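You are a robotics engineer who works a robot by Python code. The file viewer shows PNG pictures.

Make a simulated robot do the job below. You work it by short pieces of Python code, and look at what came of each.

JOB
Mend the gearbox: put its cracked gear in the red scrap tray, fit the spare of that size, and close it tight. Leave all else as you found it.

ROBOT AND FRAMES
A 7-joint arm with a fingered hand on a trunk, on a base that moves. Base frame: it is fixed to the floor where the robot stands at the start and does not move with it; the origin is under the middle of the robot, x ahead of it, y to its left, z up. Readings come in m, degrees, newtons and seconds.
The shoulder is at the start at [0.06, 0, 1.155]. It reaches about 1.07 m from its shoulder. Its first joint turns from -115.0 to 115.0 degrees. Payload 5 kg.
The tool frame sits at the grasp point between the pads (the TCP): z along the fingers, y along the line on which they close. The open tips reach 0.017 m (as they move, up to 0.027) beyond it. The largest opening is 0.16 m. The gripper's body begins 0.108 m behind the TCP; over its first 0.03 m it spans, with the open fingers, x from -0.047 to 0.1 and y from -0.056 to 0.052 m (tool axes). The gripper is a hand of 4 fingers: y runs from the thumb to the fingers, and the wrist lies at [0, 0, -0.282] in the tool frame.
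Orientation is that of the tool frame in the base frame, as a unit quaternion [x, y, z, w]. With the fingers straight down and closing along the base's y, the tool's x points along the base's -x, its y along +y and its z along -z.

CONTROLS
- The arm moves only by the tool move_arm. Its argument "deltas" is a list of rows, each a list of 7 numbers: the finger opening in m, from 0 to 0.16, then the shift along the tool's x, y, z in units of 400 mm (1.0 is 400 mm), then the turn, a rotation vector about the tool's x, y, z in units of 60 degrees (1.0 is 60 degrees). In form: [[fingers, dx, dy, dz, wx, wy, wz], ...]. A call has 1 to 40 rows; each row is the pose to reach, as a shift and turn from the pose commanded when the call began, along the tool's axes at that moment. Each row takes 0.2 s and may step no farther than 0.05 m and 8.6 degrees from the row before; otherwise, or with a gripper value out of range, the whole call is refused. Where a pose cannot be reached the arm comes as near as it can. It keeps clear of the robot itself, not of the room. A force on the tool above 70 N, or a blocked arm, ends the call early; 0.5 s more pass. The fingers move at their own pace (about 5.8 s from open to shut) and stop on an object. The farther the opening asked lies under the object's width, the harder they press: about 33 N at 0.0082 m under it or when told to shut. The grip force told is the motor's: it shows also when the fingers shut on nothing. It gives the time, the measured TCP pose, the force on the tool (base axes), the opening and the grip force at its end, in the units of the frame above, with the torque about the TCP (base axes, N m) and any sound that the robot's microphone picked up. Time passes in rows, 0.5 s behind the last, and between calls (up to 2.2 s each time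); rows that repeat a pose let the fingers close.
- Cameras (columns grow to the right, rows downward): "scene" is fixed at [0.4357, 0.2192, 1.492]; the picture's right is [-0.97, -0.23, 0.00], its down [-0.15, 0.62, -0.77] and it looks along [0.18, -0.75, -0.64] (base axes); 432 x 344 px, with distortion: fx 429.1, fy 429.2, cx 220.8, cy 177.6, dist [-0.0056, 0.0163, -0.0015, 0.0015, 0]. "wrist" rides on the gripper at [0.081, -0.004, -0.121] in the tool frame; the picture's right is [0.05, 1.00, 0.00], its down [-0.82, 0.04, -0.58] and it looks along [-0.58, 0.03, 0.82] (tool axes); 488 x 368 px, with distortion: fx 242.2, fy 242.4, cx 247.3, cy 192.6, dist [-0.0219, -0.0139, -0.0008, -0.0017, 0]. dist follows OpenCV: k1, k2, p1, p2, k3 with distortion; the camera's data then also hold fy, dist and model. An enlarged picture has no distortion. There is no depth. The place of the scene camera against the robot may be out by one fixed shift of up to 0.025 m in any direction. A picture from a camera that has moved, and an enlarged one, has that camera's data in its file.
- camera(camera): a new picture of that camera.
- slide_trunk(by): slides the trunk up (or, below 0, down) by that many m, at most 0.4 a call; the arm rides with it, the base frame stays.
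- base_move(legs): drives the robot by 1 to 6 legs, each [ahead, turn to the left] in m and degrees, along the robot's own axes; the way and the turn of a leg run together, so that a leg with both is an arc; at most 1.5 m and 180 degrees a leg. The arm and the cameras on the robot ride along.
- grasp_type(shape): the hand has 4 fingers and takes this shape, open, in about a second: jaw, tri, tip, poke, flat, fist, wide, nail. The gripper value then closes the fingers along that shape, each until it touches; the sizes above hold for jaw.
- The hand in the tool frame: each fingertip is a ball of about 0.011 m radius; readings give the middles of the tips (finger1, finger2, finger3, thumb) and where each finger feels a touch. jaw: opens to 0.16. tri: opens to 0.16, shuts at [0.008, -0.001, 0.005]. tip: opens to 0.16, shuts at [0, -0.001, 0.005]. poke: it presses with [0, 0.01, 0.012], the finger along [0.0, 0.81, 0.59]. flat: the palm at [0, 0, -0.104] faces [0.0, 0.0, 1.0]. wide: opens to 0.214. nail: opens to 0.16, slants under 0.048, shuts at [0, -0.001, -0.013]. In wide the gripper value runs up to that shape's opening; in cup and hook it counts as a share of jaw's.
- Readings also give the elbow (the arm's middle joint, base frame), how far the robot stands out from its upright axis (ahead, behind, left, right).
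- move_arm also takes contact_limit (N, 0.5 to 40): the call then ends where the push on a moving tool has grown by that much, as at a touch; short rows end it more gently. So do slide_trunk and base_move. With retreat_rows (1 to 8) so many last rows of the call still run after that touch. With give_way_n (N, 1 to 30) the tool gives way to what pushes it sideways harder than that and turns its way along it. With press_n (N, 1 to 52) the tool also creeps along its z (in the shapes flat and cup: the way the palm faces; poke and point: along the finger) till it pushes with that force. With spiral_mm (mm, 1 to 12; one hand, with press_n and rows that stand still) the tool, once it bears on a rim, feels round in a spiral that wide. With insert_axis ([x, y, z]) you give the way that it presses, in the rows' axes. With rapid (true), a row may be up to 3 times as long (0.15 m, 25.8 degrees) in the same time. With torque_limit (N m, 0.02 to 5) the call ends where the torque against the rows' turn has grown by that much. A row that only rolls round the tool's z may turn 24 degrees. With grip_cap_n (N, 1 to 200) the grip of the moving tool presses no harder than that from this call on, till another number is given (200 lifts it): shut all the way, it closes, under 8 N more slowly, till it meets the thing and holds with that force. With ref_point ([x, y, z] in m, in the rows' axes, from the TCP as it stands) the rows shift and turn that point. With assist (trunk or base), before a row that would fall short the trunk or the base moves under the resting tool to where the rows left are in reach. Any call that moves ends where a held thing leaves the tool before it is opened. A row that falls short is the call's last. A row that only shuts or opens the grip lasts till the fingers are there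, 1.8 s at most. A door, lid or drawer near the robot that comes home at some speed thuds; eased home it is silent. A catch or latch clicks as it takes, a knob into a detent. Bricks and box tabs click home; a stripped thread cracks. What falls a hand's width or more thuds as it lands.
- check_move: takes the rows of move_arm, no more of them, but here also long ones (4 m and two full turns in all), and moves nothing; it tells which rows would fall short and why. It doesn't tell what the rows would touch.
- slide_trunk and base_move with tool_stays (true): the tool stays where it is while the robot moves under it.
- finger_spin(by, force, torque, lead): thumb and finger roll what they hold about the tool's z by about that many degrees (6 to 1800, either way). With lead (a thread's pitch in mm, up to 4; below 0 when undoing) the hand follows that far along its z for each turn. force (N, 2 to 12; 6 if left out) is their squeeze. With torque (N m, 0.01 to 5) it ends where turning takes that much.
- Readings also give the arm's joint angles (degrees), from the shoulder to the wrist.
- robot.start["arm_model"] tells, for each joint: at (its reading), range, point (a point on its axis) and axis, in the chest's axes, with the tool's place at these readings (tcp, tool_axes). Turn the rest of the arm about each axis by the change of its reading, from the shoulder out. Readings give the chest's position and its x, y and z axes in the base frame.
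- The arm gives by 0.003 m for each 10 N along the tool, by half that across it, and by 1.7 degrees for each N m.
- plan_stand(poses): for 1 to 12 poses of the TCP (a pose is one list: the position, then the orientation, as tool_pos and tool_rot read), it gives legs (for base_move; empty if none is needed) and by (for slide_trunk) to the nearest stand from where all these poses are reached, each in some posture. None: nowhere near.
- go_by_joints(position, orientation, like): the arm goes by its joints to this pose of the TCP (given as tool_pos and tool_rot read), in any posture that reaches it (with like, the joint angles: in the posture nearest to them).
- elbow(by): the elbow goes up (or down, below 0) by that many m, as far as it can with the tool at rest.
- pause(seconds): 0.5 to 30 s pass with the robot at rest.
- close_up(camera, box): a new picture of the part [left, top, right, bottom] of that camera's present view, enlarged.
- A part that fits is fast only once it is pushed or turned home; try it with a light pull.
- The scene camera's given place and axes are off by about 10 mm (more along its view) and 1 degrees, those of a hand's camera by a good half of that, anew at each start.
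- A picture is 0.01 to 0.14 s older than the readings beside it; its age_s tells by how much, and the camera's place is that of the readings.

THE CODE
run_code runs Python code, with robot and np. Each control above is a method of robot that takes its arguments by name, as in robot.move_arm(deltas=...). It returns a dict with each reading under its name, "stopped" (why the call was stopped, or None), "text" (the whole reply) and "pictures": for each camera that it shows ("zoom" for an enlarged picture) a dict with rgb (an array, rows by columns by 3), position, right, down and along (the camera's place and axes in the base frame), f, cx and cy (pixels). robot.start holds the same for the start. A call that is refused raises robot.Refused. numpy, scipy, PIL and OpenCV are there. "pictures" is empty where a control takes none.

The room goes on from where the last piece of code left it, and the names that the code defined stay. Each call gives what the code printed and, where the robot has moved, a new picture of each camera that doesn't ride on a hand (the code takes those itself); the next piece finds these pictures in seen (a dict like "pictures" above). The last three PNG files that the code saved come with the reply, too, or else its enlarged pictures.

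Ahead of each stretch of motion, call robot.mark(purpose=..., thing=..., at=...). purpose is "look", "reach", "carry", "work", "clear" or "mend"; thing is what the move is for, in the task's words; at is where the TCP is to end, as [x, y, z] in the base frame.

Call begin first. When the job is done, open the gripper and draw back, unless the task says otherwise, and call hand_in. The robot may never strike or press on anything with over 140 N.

Request:
begin()

```text
The code runs in /workdir/runs/start0.
time_s: 0.0
tool_pos: [0.3844, -0.3643, 1.0872]
tool_rot: [0.001, 1.0, 0.001, 0.0]
force: [0.3, -0.6, -0.6]
ft_torque: [-0.01, 0.0, 0.02]
grip_width: 0.1602
finger_force: 0.0
shape: jaw
fingertips: [[0.0302, 0.0899, 0.006], [-0.0002, 0.0896, 0.0073], [-0.0297, 0.0908, 0.0072], [0.0002, -0.0917, 0.0041]]
joint angles: [51.0, 12.8, 3.0, 106.1, -20.7, 71.9, -157.6]
elbow: [0.1403, -0.096, 1.5241]
trunk travel left (down, up): [-0.764, 0.226]
robot x, y, heading: [0.0016, -0.0021, 0.1]
stands out: [0.448, 0.302, 0.345, 0.472]
chest position: [-0.0006, 0.0004, 1.1545]
chest axes: [[1.0, 0.0, 0.0], [0.0, 1.0, 0.0001], [0.0, -0.0001, 1.0]]
at 0 s; pictures: scene
```

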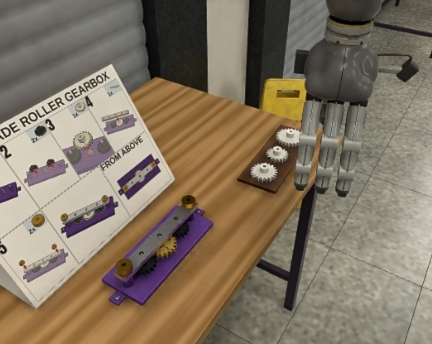

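```python
from PIL import Image
import cv2
print(robot.start.keys())
print(robot.start['arm_model'])
def save(p,name,scale=1):
    im=Image.fromarray(np.asarray(p['rgb']).astype(np.uint8))
    if scale!=1: im=im.resize((int(im.width*scale),int(im.height*scale)),Image.LANCZOS)
    im.save(name)
r=robot.camera(camera='wrist'); W0=r['pictures']['wrist']; save(W0,'w0.png',2)
print({k:v for k,v in W0.items() if k!='rgb'})
r=robot.camera(camera='scene'); S0=r['pictures']['scene']; save(S0,'s0.png',2)
print({k:v for k,v in S0.items() if k!='rgb'})
r=robot.close_up(camera='scene',box=[0,60,180,310]); Z=r['pictures']['zoom']; save(Z,'z0.png')
print({k:v for k,v in Z.items() if k!='rgb'}, Z['rgb'].shape)
```

```text
dict_keys(['stopped', 'text', 'time_s', 'tool_pos', 'tool_rot', 'force', 'ft_torque', 'grip_width', 'finger_force', 'shape', 'fingertips', 'joint angles', 'elbow', 'trunk travel left (down, up)', 'robot x, y, heading', 'stands out', 'chest position', 'chest axes', 'pictures', 'arm_model'])
{'at': [50.98, 12.8, 3.01, 106.1, -20.69, 71.9, -157.6], 'range': [[-112.0, 112.0], [-18.0, 155.0], [-147.0, 147.0], [2.0, 147.0], [-164.0, 164.0], [-164.0, 164.0], [-172.0, 172.0]], 'point': [[0.06, 0.0001, -0.0999], [0.06, 0.0001, 0.0001], [0.0761, -0.0199, 0.1132], [0.1398, -0.0951, 0.3686], [0.2264, -0.191, 0.3425], [0.3841, -0.364, 0.2134], [0.3841, -0.364, 0.1434]], 'axis': [[0.0, -0.0001, -1.0], [0.7769, 0.6297, 0.0], [0.1394, -0.172, 0.9752], [0.7435, 0.6686, 0.0116], [0.5897, -0.6473, -0.483], [0.8008, 0.3298, -0.5], [0.0003, 0.0, -1.0]], 'slides': [False, False, False, False, False, False, False], 'tcp': [0.3841, -0.364, -0.0684], 'tool_axes': [[-1.0, 0.0002, -0.0003], [0.0002, 1.0, 0.0], [0.0003, 0.0, -1.0]]}
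{'position': array([ 0.3027, -0.3692,  1.2071]), 'right': array([-5.170e-02,  9.987e-01, -2.000e-04]), 'down': array([0.8153, 0.0424, 0.5775]), 'along': array([ 0.5767,  0.0297, -0.8164]), 'f': 242.2, 'cx': 247.3, 'cy': 192.6, 'fy': 242.4, 'dist': array([-0.0219, -0.0139, -0.0008, -0.0017,  0.    ]), 'model': 'radial', 'age_s': 0.116}
{'position': array([0.4357, 0.2192, 1.492 ]), 'right': array([-0.9732, -0.2301,  0.    ]), 'down': array([-0.1473,  0.623 , -0.7682]), 'along': array([ 0.1767, -0.7476, -0.6402]), 'f': 429.1, 'cx': 220.8, 'cy': 177.6, 'fy': 429.2, 'dist': array([-0.0056,  0.0163, -0.0015,  0.0015,  0.    ]), 'model': 'radial', 'age_s': 0.115}
{'position': array([0.4357, 0.2192, 1.492 ]), 'right': array([-0.9732, -0.2301,  0.    ]), 'down': array([-0.1473,  0.623 , -0.7682]), 'along': array([ 0.1767, -0.7476, -0.6402]), 'f': 587.8, 'cx': 308.3, 'cy': 160.9, 'age_s': 0.115} (343, 432, 3)
at 0 s; pictures: w0.png, s0.png, z0.png
```

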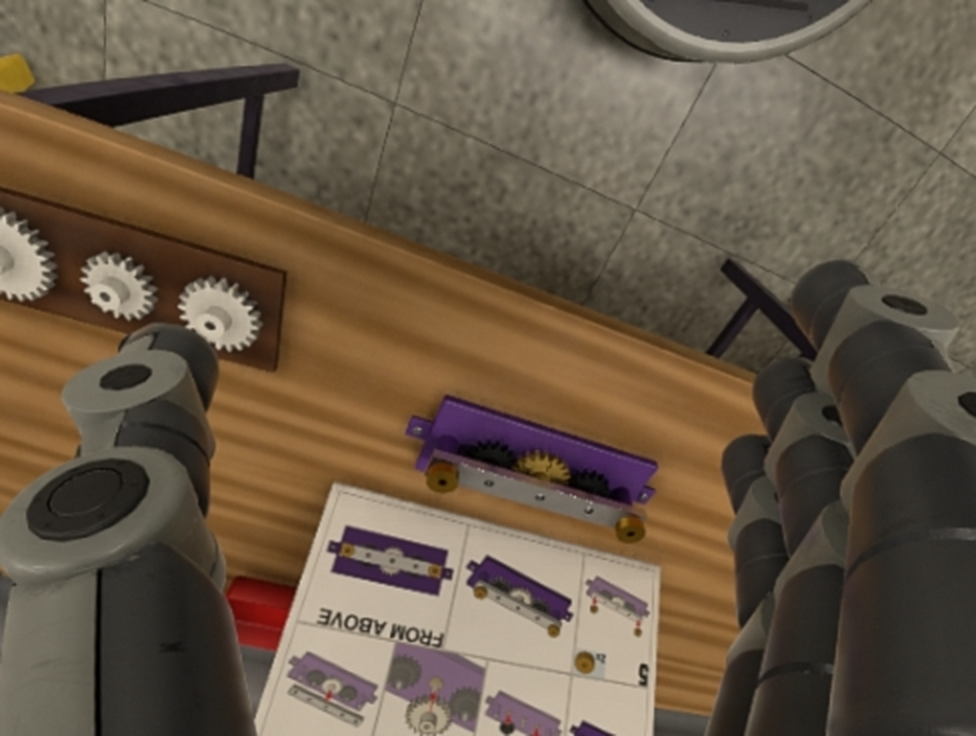

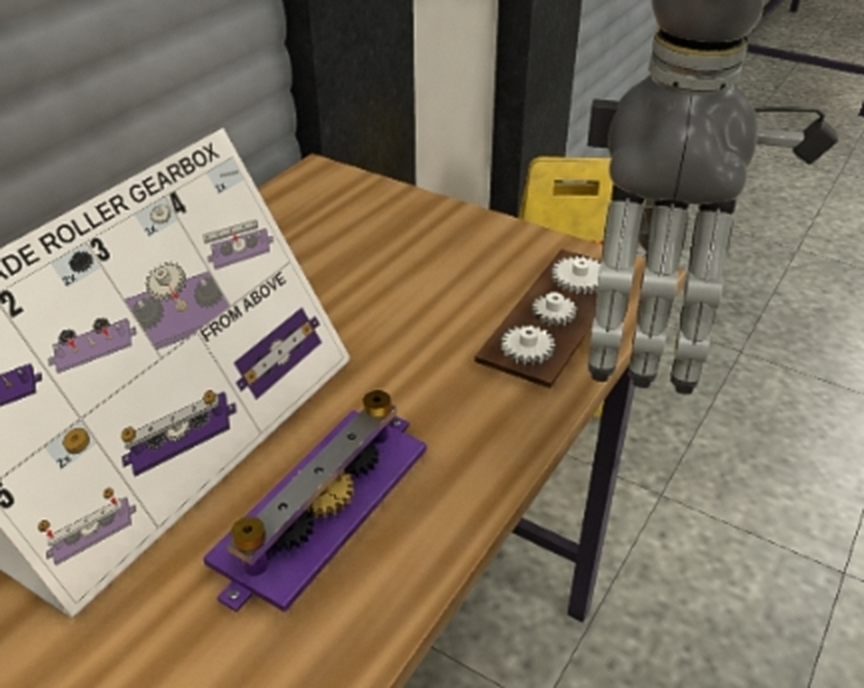

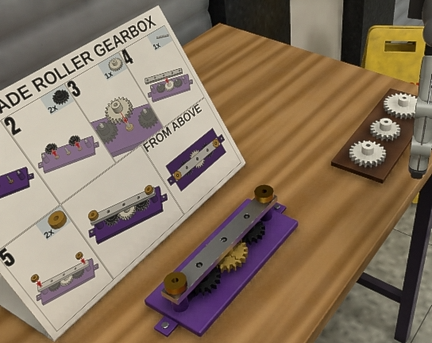

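```python
def zoom(cam,box,name,scale=2):
    r=robot.close_up(camera=cam,box=box); p=r['pictures']['zoom']; save(p,name,scale); return p
Za=zoom('scene',[50,70,150,190],'z0.png',2.4)
Zb=zoom('scene',[95,190,225,310],'z1.png',2.4)
Zc=zoom('scene',[230,115,320,195],'z2.png',2.4)
```

```text
at 0 s; pictures: z0.png, z1.png, z2.png
```

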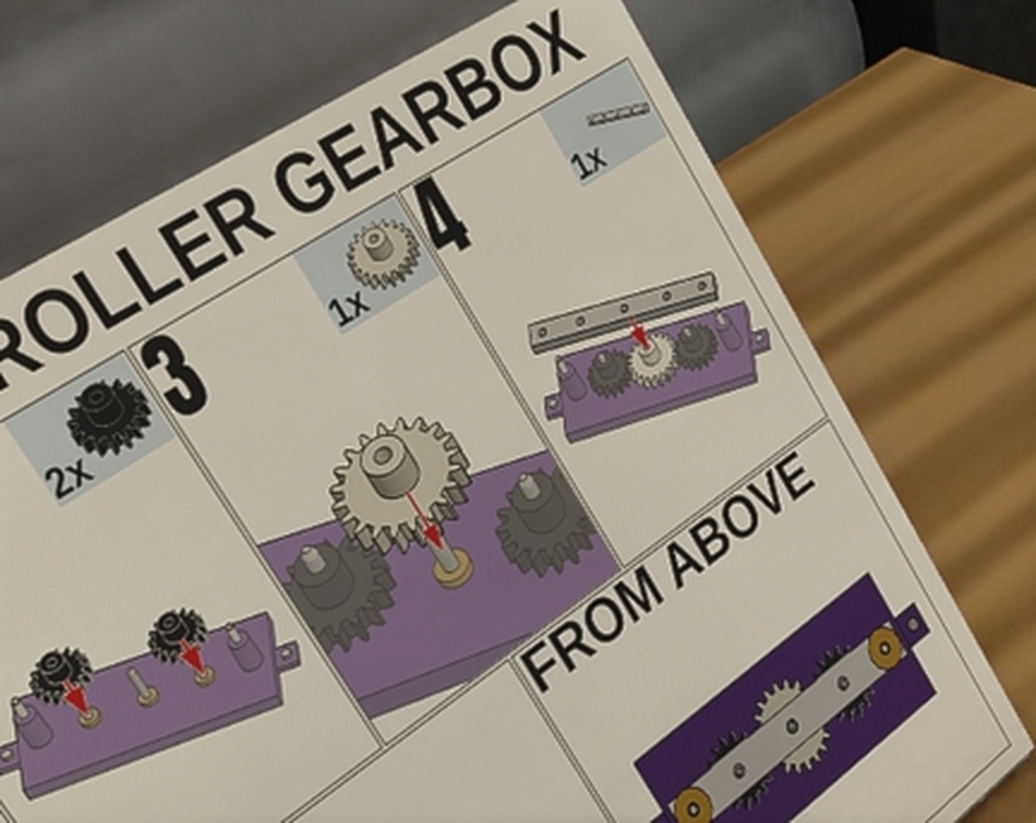

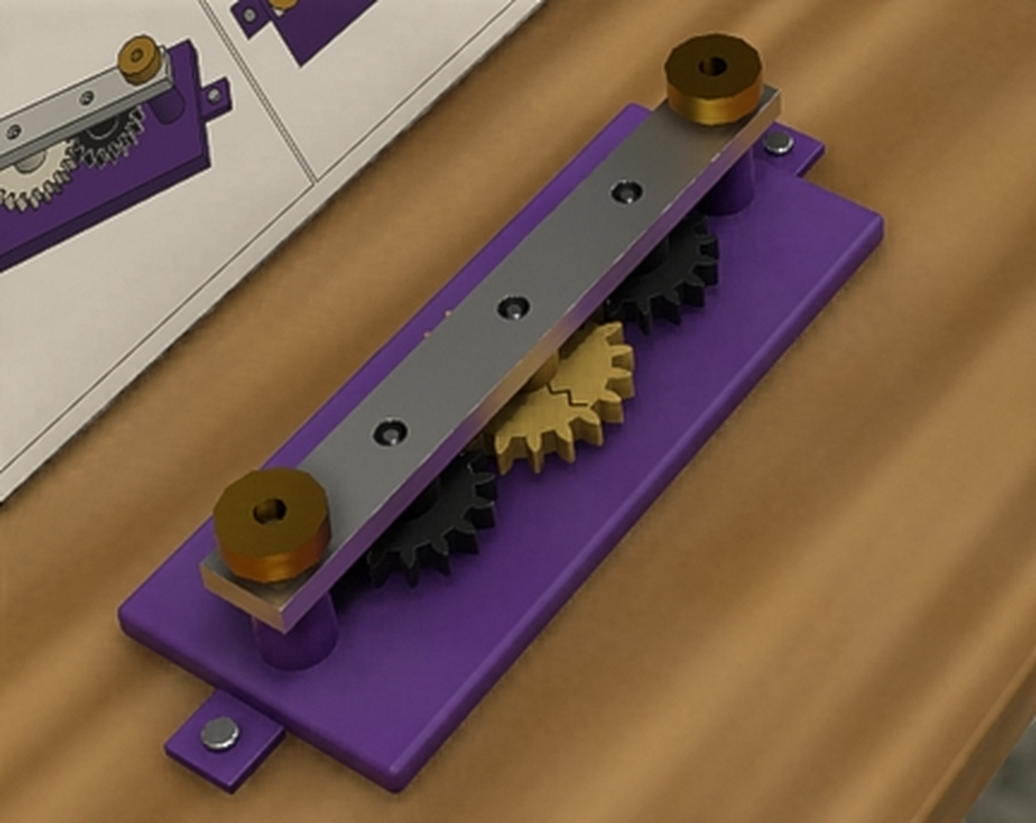

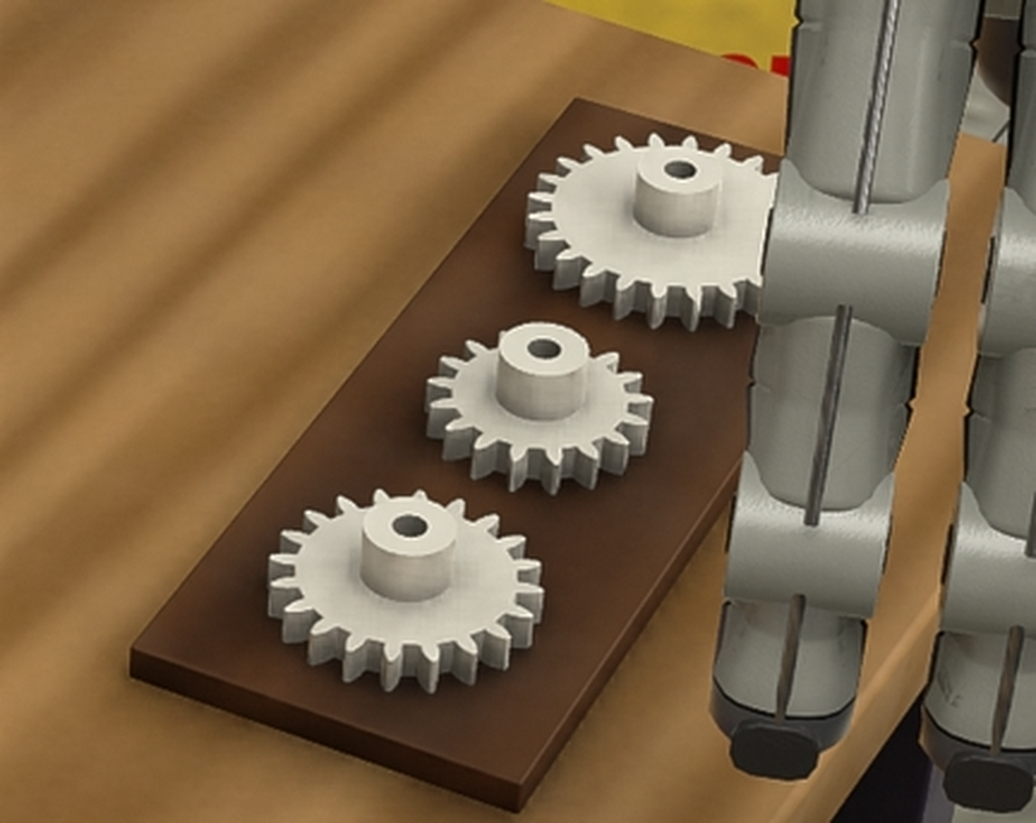

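```python
Wa=zoom('wrist',[195,185,335,285],'z0.png',2.2)
Wb=zoom('wrist',[0,85,150,195],'z1.png',2.2)
Zd=zoom('scene',[0,120,130,310],'z2.png',2.4)
for p in (Wa,Wb,Zb,Zc): print({k:v for k,v in p.items() if k!='rgb'},p['rgb'].shape)
```

```text
{'position': array([ 0.3027, -0.3692,  1.2071]), 'right': array([-5.170e-02,  9.987e-01, -2.000e-04]), 'down': array([0.8153, 0.0424, 0.5775]), 'along': array([ 0.5767,  0.0297, -0.8164]), 'f': 837.6, 'cx': 181.5, 'cy': 37.9, 'age_s': 0.116} (372, 488, 3)
{'position': array([ 0.3027, -0.3692,  1.2071]), 'right': array([-5.170e-02,  9.987e-01, -2.000e-04]), 'down': array([0.8153, 0.0424, 0.5775]), 'along': array([ 0.5767,  0.0297, -0.8164]), 'f': 726.4, 'cx': 780.2, 'cy': 351.7, 'age_s': 0.116} (372, 488, 3)
{'position': array([0.4357, 0.2192, 1.492 ]), 'right': array([-0.9732, -0.2301,  0.    ]), 'down': array([-0.1473,  0.623 , -0.7682]), 'along': array([ 0.1767, -0.7476, -0.6402]), 'f': 1222.4, 'cx': 389.6, 'cy': -35.4, 'age_s': 0.115} (343, 432, 3)
{'position': array([0.4357, 0.2192, 1.492 ]), 'right': array([-0.9732, -0.2301,  0.    ]), 'down': array([-0.1473,  0.623 , -0.7682]), 'along': array([ 0.1767, -0.7476, -0.6402]), 'f': 1839.3, 'cx': -16.3, 'cy': 268.1, 'age_s': 0.115} (343, 432, 3)
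at 0 s; pictures: z0.png, z1.png, z2.png
```

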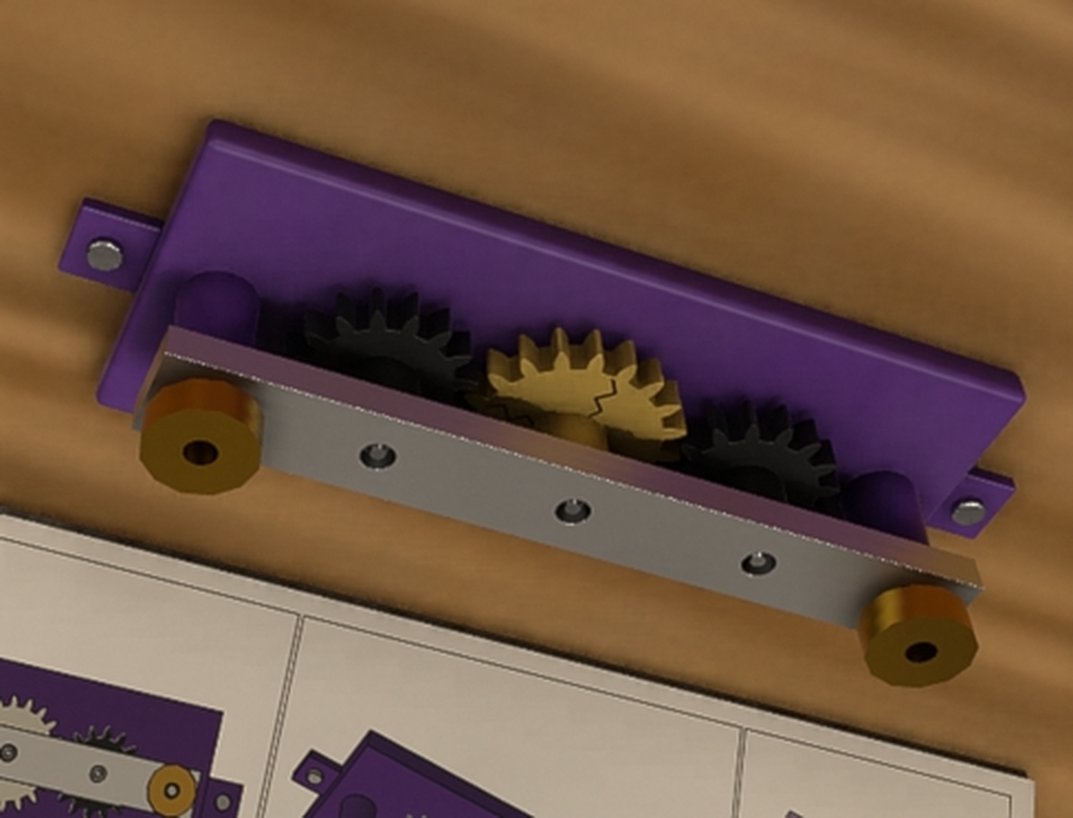

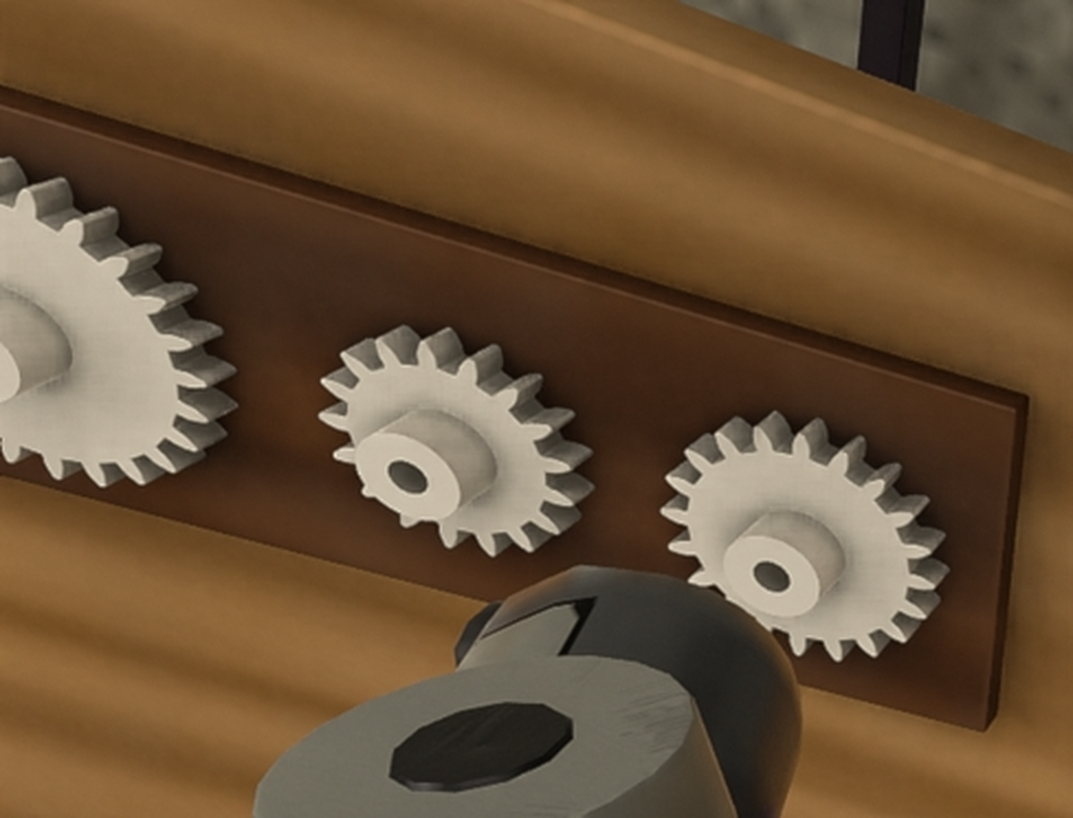

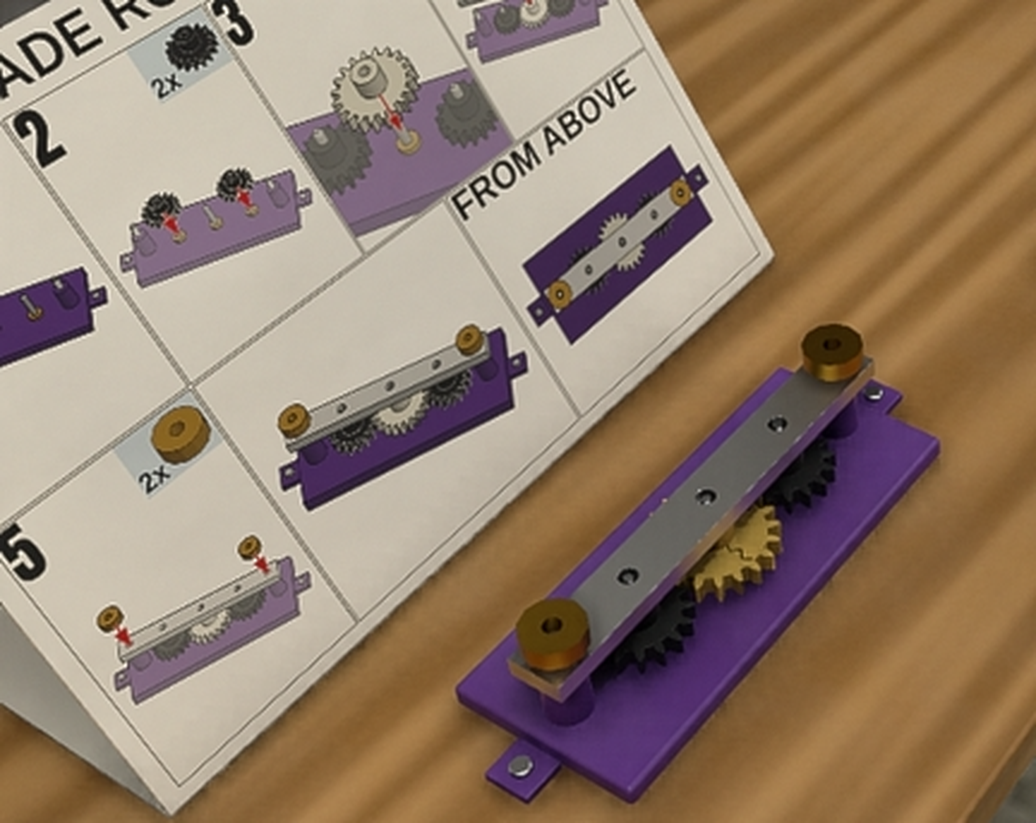

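```python
from scipy.spatial.transform import Rotation as Rot
np.set_printoptions(precision=4,suppress=True,linewidth=150)
def ray(p,uv,s=1):
    u=(uv[0]+.5)/s-.5; v=(uv[1]+.5)/s-.5
    f=p['f']; fy=p.get('fy',f)
    if 'dist' in p:
        K=np.array([[f,0,p['cx']],[0,fy,p['cy']],[0,0,1]])
        x,y=cv2.undistortPoints(np.array([[[u,v]]],float),K,np.array(p['dist']))[0,0]
    else: x=(u-p['cx'])/f; y=(v-p['cy'])/fy
    d=np.array(p['along'])+x*np.array(p['right'])+y*np.array(p['down'])
    return np.array(p['position'],float),d/np.linalg.norm(d)
def tri(rays):
    A=np.zeros((3,3));b=np.zeros(3)
    for o,d in rays:
        M=np.eye(3)-np.outer(d,d);A+=M;b+=M@o
    X=np.linalg.solve(A,b)
    return X,[round(float(np.linalg.norm(np.cross(X-o,d))*1000),1) for o,d in rays]
def onz(p,uv,z,s=1):
    o,d=ray(p,uv,s); return o+d*(z-o[2])/d[2]
def proj(p,X,s=1):
    X=np.atleast_2d(X)-p['position']
    c=np.stack([X@p['right'],X@p['down'],X@p['along']],1)
    f=p['f']; fy=p.get('fy',f)
    K=np.array([[f,0,p['cx']],[0,fy,p['cy']],[0,0,1]])
    uv=cv2.projectPoints(c,np.zeros(3),np.zeros(3),K,np.array(p.get('dist',np.zeros(5)),float))[0][:,0]
    return (uv+.5)*s-.5
pts={'nutA(-y)':((713,66),(200,452)),'nutB(+y)':((270,511),(921,651)),'h1':((626,191),(378,456)),'h2':((513,307),(573,510)),'h3':((390,433),(758,563)),
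'screwA':((778,141),(104,256)),'screwB':((220,733),(968,513)),'barA_near':((779,91),(165,353)),'barB_near':((281,612),(982,590))}
for k,(a,b) in pts.items(): print(k,*tri([ray(Zb,a,2.4),ray(Wa,b,2.2)]))
pts2={'g20':((408,525),(770,576)),'g16':((544,348),(406,477)),'boardc1':((131,650),(987,729)),'boardc2':((521,783),(1019,409))}
for k,(a,b) in pts2.items(): print(k,*tri([ray(Zc,a,2.4),ray(Wb,b,2.2)]))
print('sign corner',*tri([ray(S0,(349,360),2),ray(W0,(335,485),2)]),*tri([ray(S0,(73,615),2),ray(W0,(659,566),2)]))
```

```text
nutA(-y) [ 0.6511 -0.4032  0.883 ] [3.0, 3.0]
nutB(+y) [ 0.7107 -0.2082  0.8901] [3.2, 3.2]
h1 [ 0.6647 -0.3579  0.8699] [3.4, 3.4]
h2 [ 0.6809 -0.3048  0.8716] [3.5, 3.5]
h3 [ 0.6973 -0.2523  0.8734] [3.3, 3.3]
screwA [ 0.641  -0.4353  0.8222] [3.9, 3.9]
screwB [ 0.7207 -0.1784  0.8317] [3.6, 3.6]
barA_near [ 0.6334 -0.4134  0.8667] [3.3, 3.3]
barB_near [ 0.7021 -0.1896  0.8754] [2.8, 2.8]
g20 [ 0.5197 -0.6112  0.8344] [4.6, 4.6]
g16 [ 0.4989 -0.7018  0.8267] [4.0, 4.0]
boardc1 [ 0.5796 -0.5743  0.8142] [4.3, 4.3]
boardc2 [ 0.4799 -0.5453  0.8154] [6.8, 6.8]
sign corner [ 0.73   -0.5336  0.8169] [1.1, 1.1] [ 0.8507 -0.1264  0.8305] [3.1, 3.1]
at 0 s; pictures: none, as the robot has not moved
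```

```python
zt=0.82
for uv in [(0,92),(250,180),(500,283),(755,375)]: print('edge',onz(W0,uv,zt,2))
for uv in [(395,686),(520,515),(630,370),(315,155),(520,218)]: print('edge s',onz(S0,uv,zt,2))
for uv in [(232,580),(295,590),(240,645),(275,648),(660,712),(712,715)]: print('tray',onz(W0,uv,zt,2))
Wc=zoom('wrist',[95,265,175,345],'z0.png',2)
Wd=zoom('wrist',[120,235,345,368],'z1.png',2)
print(robot.start['text'])
```

```text
edge [ 0.3369 -0.7232  0.82  ]
edge [ 0.3951 -0.5505  0.82  ]
edge [ 0.469  -0.3565  0.82  ]
edge [ 0.5504 -0.103   0.82  ]
edge s [ 0.5603 -0.1357  0.82  ]
edge s [ 0.4881 -0.3411  0.82  ]
edge s [ 0.3959 -0.5912  0.82  ]
edge s [ 0.9541 -1.034   0.82  ]
edge s [ 0.5813 -0.9093  0.82  ]
tray [ 0.9255 -0.7027  0.82  ]
tray [ 0.9438 -0.6187  0.82  ]
tray [ 1.111  -0.7401  0.82  ]
tray [ 1.1158 -0.6844  0.82  ]
tray [1.3354 0.0063 0.82  ]
tray [1.3512 0.1161 0.82  ]
time_s: 0.0
tool_pos: [0.3844, -0.3643, 1.0872]
tool_rot: [0.001, 1.0, 0.001, 0.0]
force: [0.3, -0.6, -0.6]
ft_torque: [-0.01, 0.0, 0.02]
grip_width: 0.1602
finger_force: 0.0
shape: jaw
fingertips: [[0.0302, 0.0899, 0.006], [-0.0002, 0.0896, 0.0073], [-0.0297, 0.0908, 0.0072], [0.0002, -0.0917, 0.0041]]
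joint angles: [51.0, 12.8, 3.0, 106.1, -20.7, 71.9, -157.6]
elbow: [0.1403, -0.096, 1.5241]
trunk travel left (down, up): [-0.764, 0.226]
robot x, y, heading: [0.0016, -0.0021, 0.1]
stands out: [0.448, 0.302, 0.345, 0.472]
chest position: [-0.0006, 0.0004, 1.1545]
chest axes: [[1.0, 0.0, 0.0], [0.0, 1.0, 0.0001], [0.0, -0.0001, 1.0]]
at 0 s; pictures: z0.png, z1.png
```

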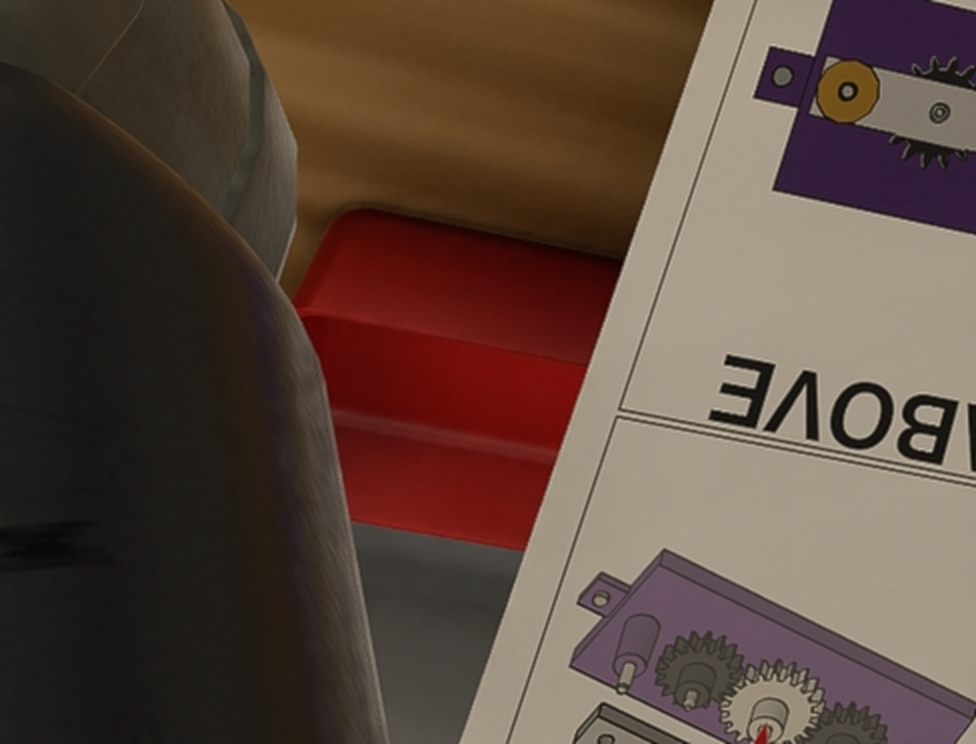

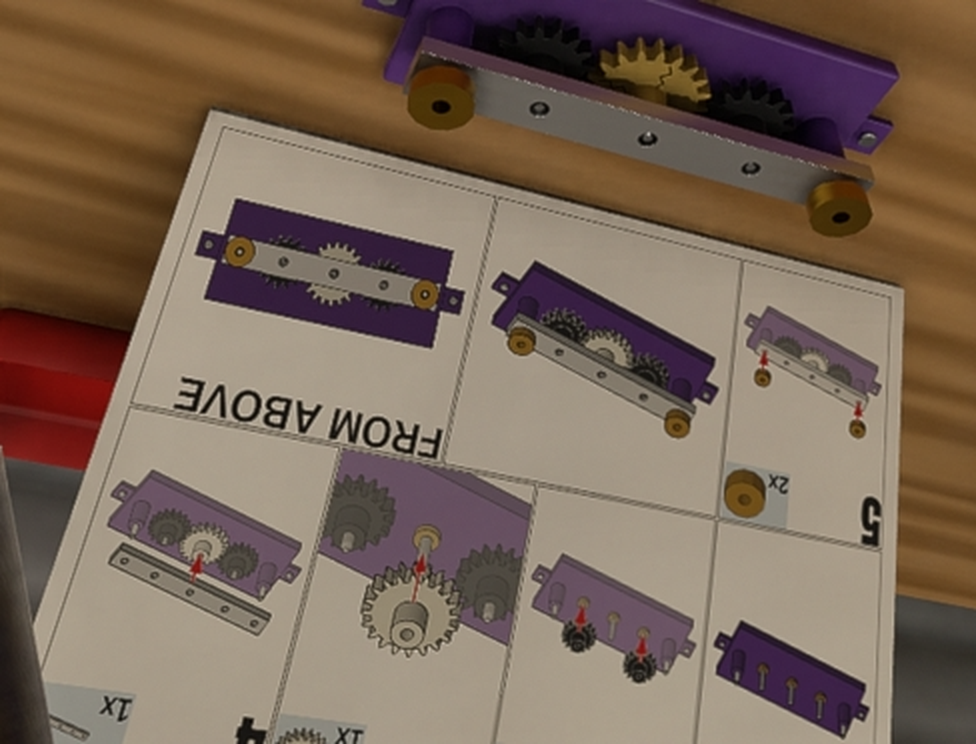

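```python
Ze=zoom('scene',[95,245,165,305],'z0.png',2.4)
We=zoom('wrist',[195,195,275,260],'z1.png',2.2)
Zf=zoom('scene',[150,188,220,248],'z2.png',2.4)
for p in (Ze,We,Zf): print(p['f'],p['cx'],p['cy'])
n=np.array([0.956,-0.292,0]);n/=np.linalg.norm(n);a=np.array([-n[1],n[0],0])
o,d=ray(S0,(224,128),2); c=onz(S0,(349,360),0.82,2); X=o+d*((c-o)@a)/(d@a); print('sign top',X,X@n,X@a,c@n,c@a)
```

```text
2439.8 733.6 -383.7
1384.6 314.1 -13.8
2449.9 420.8 -59.7
sign top [ 0.8654 -0.573   1.0872] 0.9950764818267102 -0.295214686817031 0.8529496918718696 -0.29521468681703095
at 0 s; pictures: z0.png, z1.png, z2.png
```

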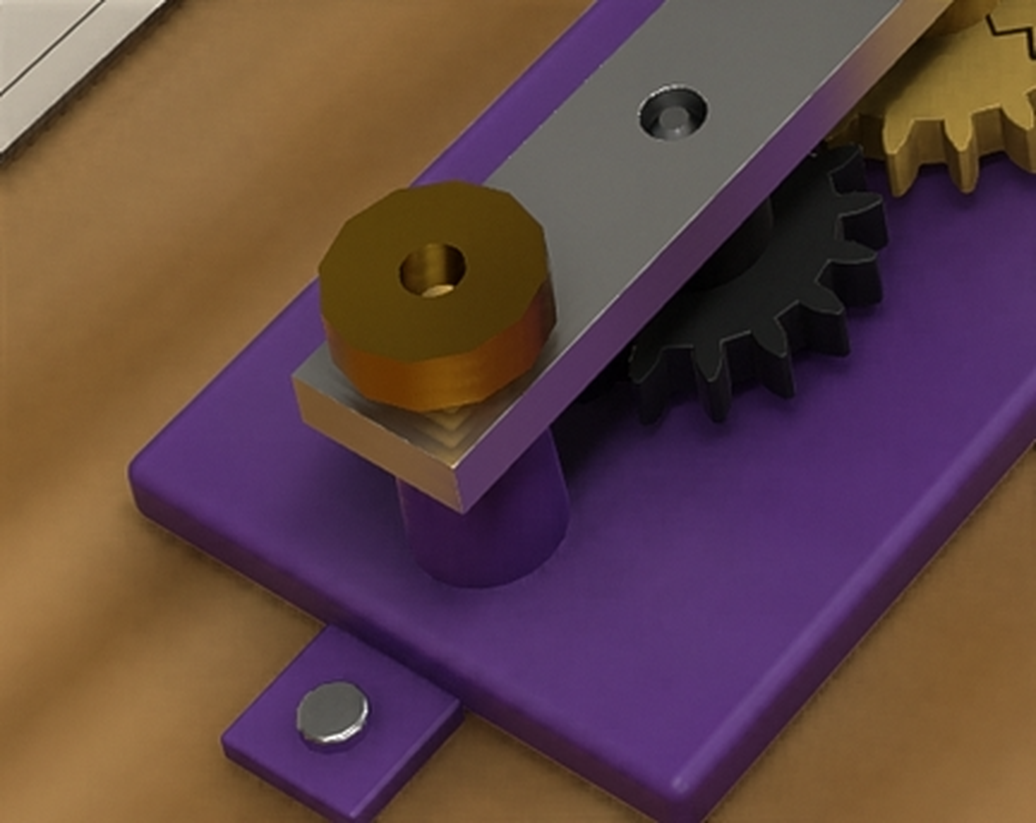

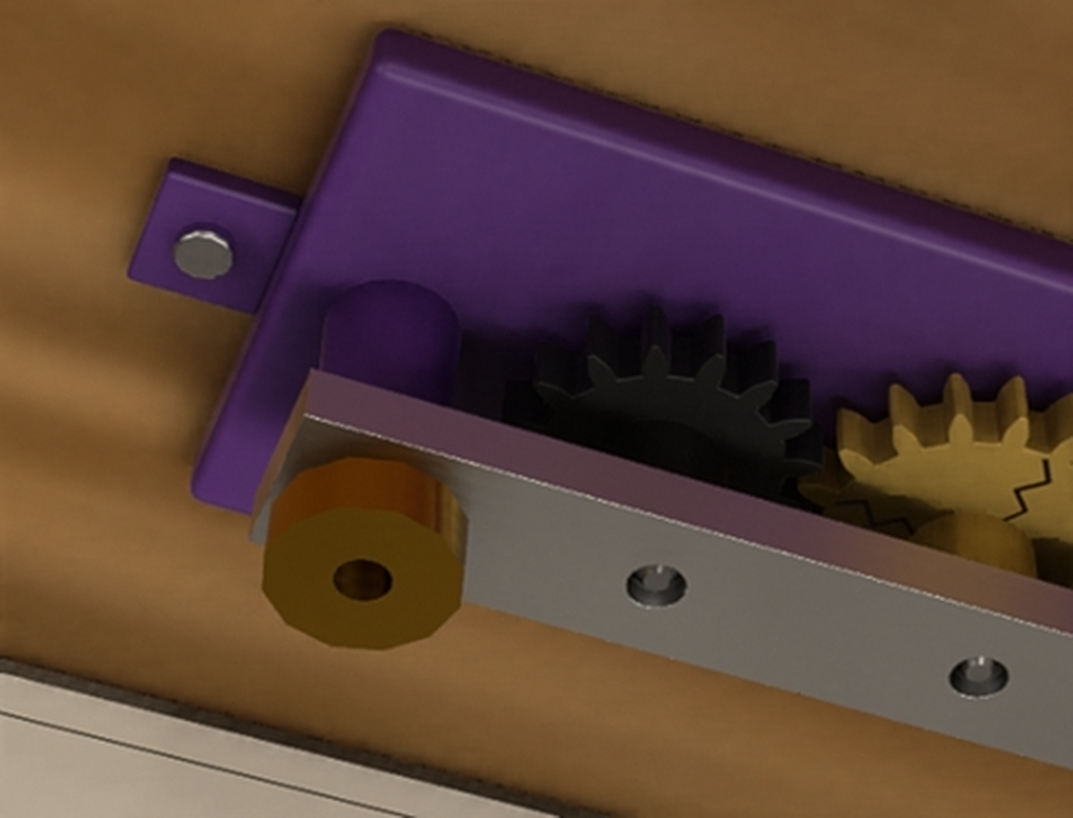

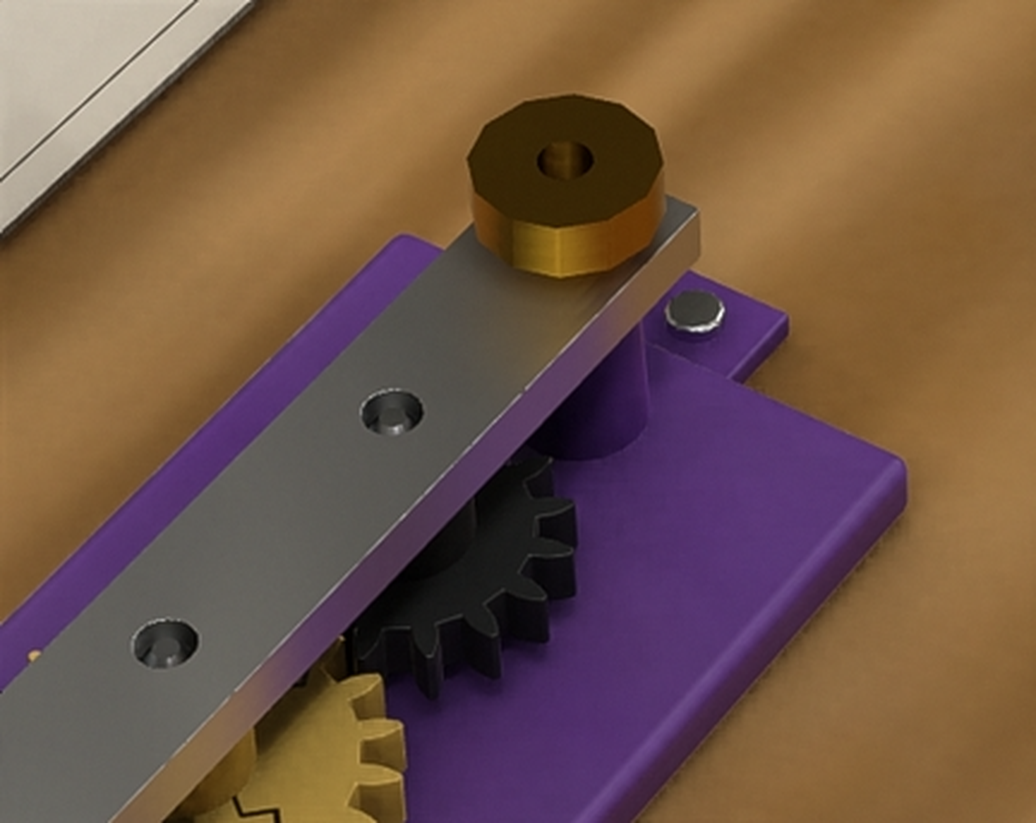

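```python
from scipy.optimize import least_squares
AM=robot.start['arm_model']
def fk(q):
    Rm=np.eye(3);t=np.zeros(3);P=[]
    for i in range(7):
        ax=np.array(AM['axis'][i]);ax=ax/np.linalg.norm(ax);p=np.array(AM['point'][i])
        P.append(Rm@p+t)
        Ri=Rot.from_rotvec(ax*np.radians(q[i]-AM['at'][i])).as_matrix()
        t=Rm@(p-Ri@p)+t;Rm=Rm@Ri
    return Rm@np.array(AM['tcp'])+t,Rm@np.array(AM['tool_axes']).T,np.array(P)
def Rdown(yaw): # yaw=0: tool y = +Y
    return Rot.from_euler('z',yaw,degrees=True)*Rot.from_matrix(np.diag([-1.,1,-1]))
def T(nn,aa,z): return nn*n+aa*a+np.array([0,0,z])
def ik(p,Rt,q0,base=(0,0,0),cz=1.1545):
    Rb=Rot.from_euler('z',base[2],degrees=True)
    pl=Rb.inv().apply(p-np.array([base[0],base[1],cz]));Rl=Rb.inv()*Rt
    def f(q):
        x,Rm,_=fk(q);return np.r_[(x-pl)*1000,(Rl.inv()*Rot.from_matrix(Rm)).as_rotvec()*300,q[2]*0.02]
    s=least_squares(f,q0);return s.x,np.linalg.norm(s.fun[:6])
for base in [(0,0,0),(0.17,-0.13,-50),(0.19,-0.08,-40)]:
  print(base,np.array([*base[:2],0])@n,np.array([*base[:2],0])@a)
  for yaw in (-17,-107,73):
    q=np.array(AM['at']);q[6]-=yaw; q[0]+=base[2]
    for nm,p in dict(A=T(.74,-.195,.875),B=T(.74,.008,.875),park=T(.62,-.09,.83),sp=T(.675,-.432,.84),tray=T(1.14,-.35,.86)).items():
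        s,e=ik(p,Rdown(yaw),q,base);print('  ',yaw,nm,s.round(0),round(e,1))
for yaw in (-107,73):
  poses=[list(p)+list(Rdown(yaw).as_quat()) for p in (T(.74,-.195,.875),T(.74,.008,.875),T(.675,-.432,.84))]
  print(robot.plan_stand(poses=poses)['text'])
  print(robot.plan_stand(poses=poses+[list(T(1.14,-.35,.86))+list(Rdown(yaw).as_quat())])['text'])
```

```text
(0, 0, 0) 0.0 0.0
   -17 A [  34.   60.    0.   60.  -20.   71. -127.] 0.0
   -17 B [  18.   54.   -0.   70.  -18.   65. -108.] 0.0
   -17 park [  28.   45.    0.   97.  -11.   44. -112.] 0.0
   -17 sp [  53.   74.   -0.   37.  -23.   82. -150.] 0.0
   -17 tray [  36.   87.    5.   12.  -21.   58. -124.] 270.0
   -107 A [ 34.  60.   0.  60. -20.  71. -37.] 0.0
   -107 B [ 18.  54.   0.  70. -18.  65. -18.] 0.0
   -107 park [ 28.  45.  -0.  97. -11.  44. -22.] 0.0
   -107 sp [ 53.  74.  -0.  37. -23.  82. -60.] 0.0
   -107 tray [ 36.  87.   3.  12. -19.  58. -34.] 269.9
   73 A [  34.   60.   -0.   60.  -20.   71. -217.] 0.0
   73 B [  18.   54.    0.   70.  -18.   65. -198.] 0.0
   73 park [  28.   45.   -0.   97.  -11.   44. -202.] 0.0
   73 sp [  53.   74.   -0.   37.  -23.   82. -239.] 0.0
   73 tray [  36.   87.    4.   12.  -20.   58. -214.] 269.9
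(0.17, -0.13, -50) 0.20056024014729926 -0.07466987392555076
   -17 A [ -23.   33.   -0.  113.  -10.   40. -110.] 0.0
   -17 B [-46.  33.  -0. 112. -10.  41. -87.] 0.0
   -17 park [-36.  28.   0. 135.  -5.  19. -92.] 0.0
   -17 sp [   4.   40.    0.  105.  -10.   40. -138.] 0.0
   -17 tray [ -18.   86.   -3.   12.  -21.   83. -129.] 101.0
   -107 A [-23.  33.   0. 113. -10.  40. -20.] 0.0
   -107 B [-46.  33.   0. 112. -10.  41.   3.] 0.0
   -107 park [-36.  28.   0. 135.  -5.  19.  -2.] 0.0
   -107 sp [  4.  40.   0. 105. -10.  40. -48.] 0.0
   -107 tray [-18.  86.  -3.  12. -21.  83. -39.] 100.9
   73 A [ -23.   33.   -0.  113.  -10.   40. -200.] 0.0
   73 B [ -46.   33.    0.  112.  -10.   41. -177.] 0.0
   73 park [ -36.   28.    0.  135.   -5.   19. -182.] 0.0
   73 sp [   4.   40.    0.  106.  -10.   40. -228.] 0.0
   73 tray [ -18.   86.   -3.   12.  -21.   83. -219.] 100.9
(0.19, -0.08, -40) 0.20508204923282297 -0.02100840504336236
   -17 A [  -6.   33.   -0.  112.  -10.   41. -118.] 0.0
   -17 B [-29.  31.   0. 116. -10.  38. -94.] 0.0
   -17 park [ -16.   28.   -0.  136.   -5.   19. -102.] 0.0
   -17 sp [  20.   44.    0.   99.  -11.   44. -144.] 0.0
   -17 tray [  -4.   86.   -1.   12.  -23.   82. -133.] 108.1
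   -107 A [ -6.  33.   0. 112. -10.  41. -28.] 0.0
   -107 B [-29.  31.  -0. 116. -10.  38.  -4.] 0.0
   -107 park [-16.  28.   0. 136.  -5.  19. -12.] 0.0
   -107 sp [ 20.  44.   0.  99. -11.  44. -54.] 0.0
   -107 tray [ -4.  86.  -1.  12. -23.  82. -43.] 108.1
   73 A [  -6.   33.   -0.  112.  -10.   41. -208.] 0.0
   73 B [ -29.   31.    0.  116.  -10.   38. -184.] 0.0
   73 park [ -16.   28.    0.  136.   -5.   19. -192.] 0.0
   73 sp [  20.   44.   -0.   99.  -11.   44. -234.] 0.0
   73 tray [  -4.   86.   -1.   12.  -22.   82. -223.] 108.0
legs: [[0.0, -63.4], [0.1677, 0.0], [0.0, 63.4]]
by: 0.0
legs: [[0.0, -45.0], [0.4243, 0.0], [0.0, 45.0]]
by: 0.0
legs: [[0.0, -63.4], [0.1677, 0.0], [0.0, 63.4]]
by: 0.0
legs: [[0.0, -45.0], [0.4243, 0.0], [0.0, 45.0]]
by: 0.0
at 0 s; pictures: scene
```

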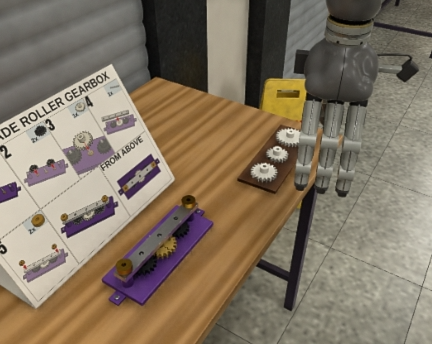

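```python
for z in (0.0,0.1,0.2,0.3,0.4):
    print(z,[ (onz(W0,uv,z,2)[:2].round(3).tolist(),round(float(np.linalg.norm(onz(W0,uv,z,2)[:2])),3)) for uv in [(603,3),(660,48),(730,62),(800,48),(865,5)]])
for uv in [(296,75),(730,262)]:
    X=onz(W0,uv,0,2);print('leg',X,X@n,X@a)
X=onz(S0,(580,620),0,2);print('leg',X,X@n,X@a)
Wg=zoom('wrist',[280,0,450,70],'z0.png',2)
```

```text
0.0 [([0.216, -0.158], 0.267), ([0.283, -0.027], 0.284), ([0.297, 0.127], 0.323), ([0.259, 0.269], 0.374), ([0.17, 0.38], 0.417)]
0.1 [([0.223, -0.176], 0.284), ([0.285, -0.056], 0.29), ([0.297, 0.086], 0.309), ([0.263, 0.216], 0.34), ([0.181, 0.318], 0.366)]
0.2 [([0.23, -0.193], 0.3), ([0.286, -0.084], 0.298), ([0.298, 0.045], 0.301), ([0.266, 0.163], 0.312), ([0.192, 0.256], 0.32)]
0.3 [([0.237, -0.211], 0.317), ([0.288, -0.112], 0.309), ([0.298, 0.004], 0.298), ([0.27, 0.11], 0.292), ([0.203, 0.194], 0.281)]
0.4 [([0.244, -0.228], 0.334), ([0.29, -0.141], 0.322), ([0.299, -0.037], 0.301), ([0.274, 0.058], 0.28), ([0.214, 0.132], 0.251)]
leg [ 0.3714 -0.7883  0.    ] 0.585486090222002 -0.6453941001326807
leg [0.73   0.2664 0.    ] 0.6203050541557804 0.46798517268402506
leg [ 0.3931 -0.7886  0.    ] 0.6063001038834489 -0.6394198066532621
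at 0 s; pictures: z0.png
```

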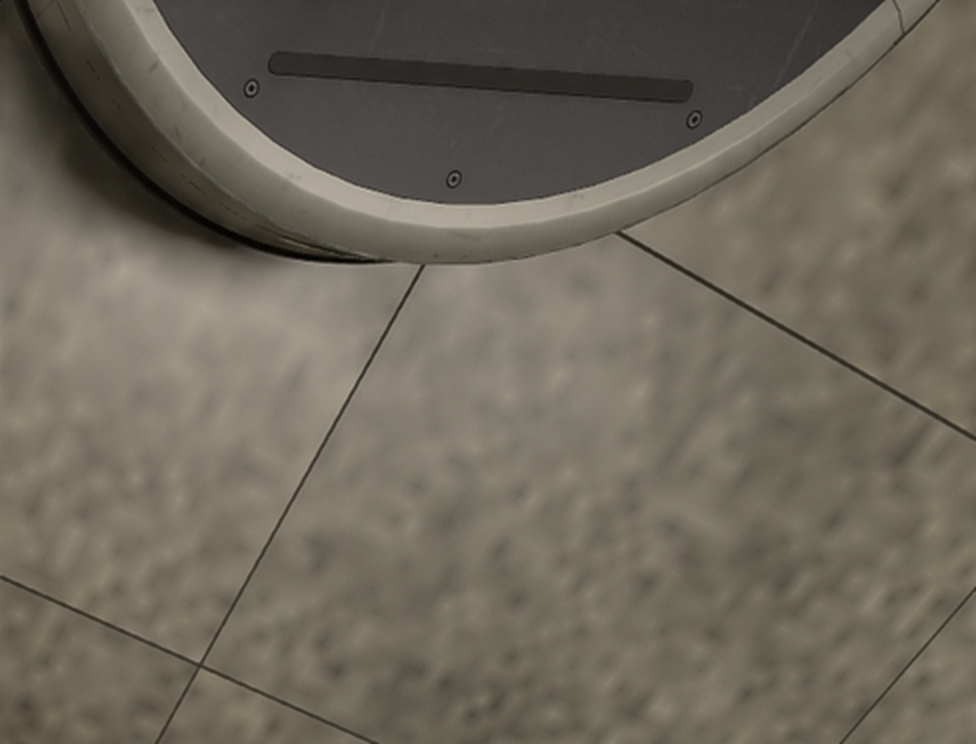

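```python
def show(r,keys=('time_s','stopped','tool_pos','tool_rot','force','ft_torque','grip_width','finger_force','fingertips','joint angles')):
    print(r['text'])
robot.mark(purpose='reach',thing='gearbox thumb nut',at=[0.651,-0.403,0.885])
r=robot.grasp_type(shape='tip');show(r)
W1=robot.camera(camera='wrist')['pictures']['wrist'];save(W1,'w0.png',2)
Zh=zoom('scene',[270,70,380,210],'z0.png',2)
```

```text
time_s: 0.9
tool_pos: [0.3844, -0.3643, 1.0872]
tool_rot: [0.001, 1.0, 0.001, 0.0]
force: [0.0, 0.0, -0.6]
ft_torque: [0.01, 0.02, 0.01]
grip_width: 0.1602
finger_force: 0.0
shape: tip
fingertips: [[0.03, 0.1172, -0.0092], [-0.0002, 0.0896, 0.0073], [-0.0303, 0.1176, -0.0095], [-0.0006, -0.093, 0.0032]]
joint angles: [51.0, 12.8, 3.0, 106.1, -20.7, 71.9, -157.6]
elbow: [0.1403, -0.096, 1.5241]
trunk travel left (down, up): [-0.764, 0.226]
robot x, y, heading: [0.0016, -0.0021, 0.1]
stands out: [0.448, 0.302, 0.345, 0.473]
chest position: [-0.0006, 0.0004, 1.1545]
chest axes: [[1.0, 0.0, 0.0], [0.0, 1.0, 0.0001], [0.0, -0.0001, 1.0]]
at 1 s; pictures: scene, w0.png, z0.png
```

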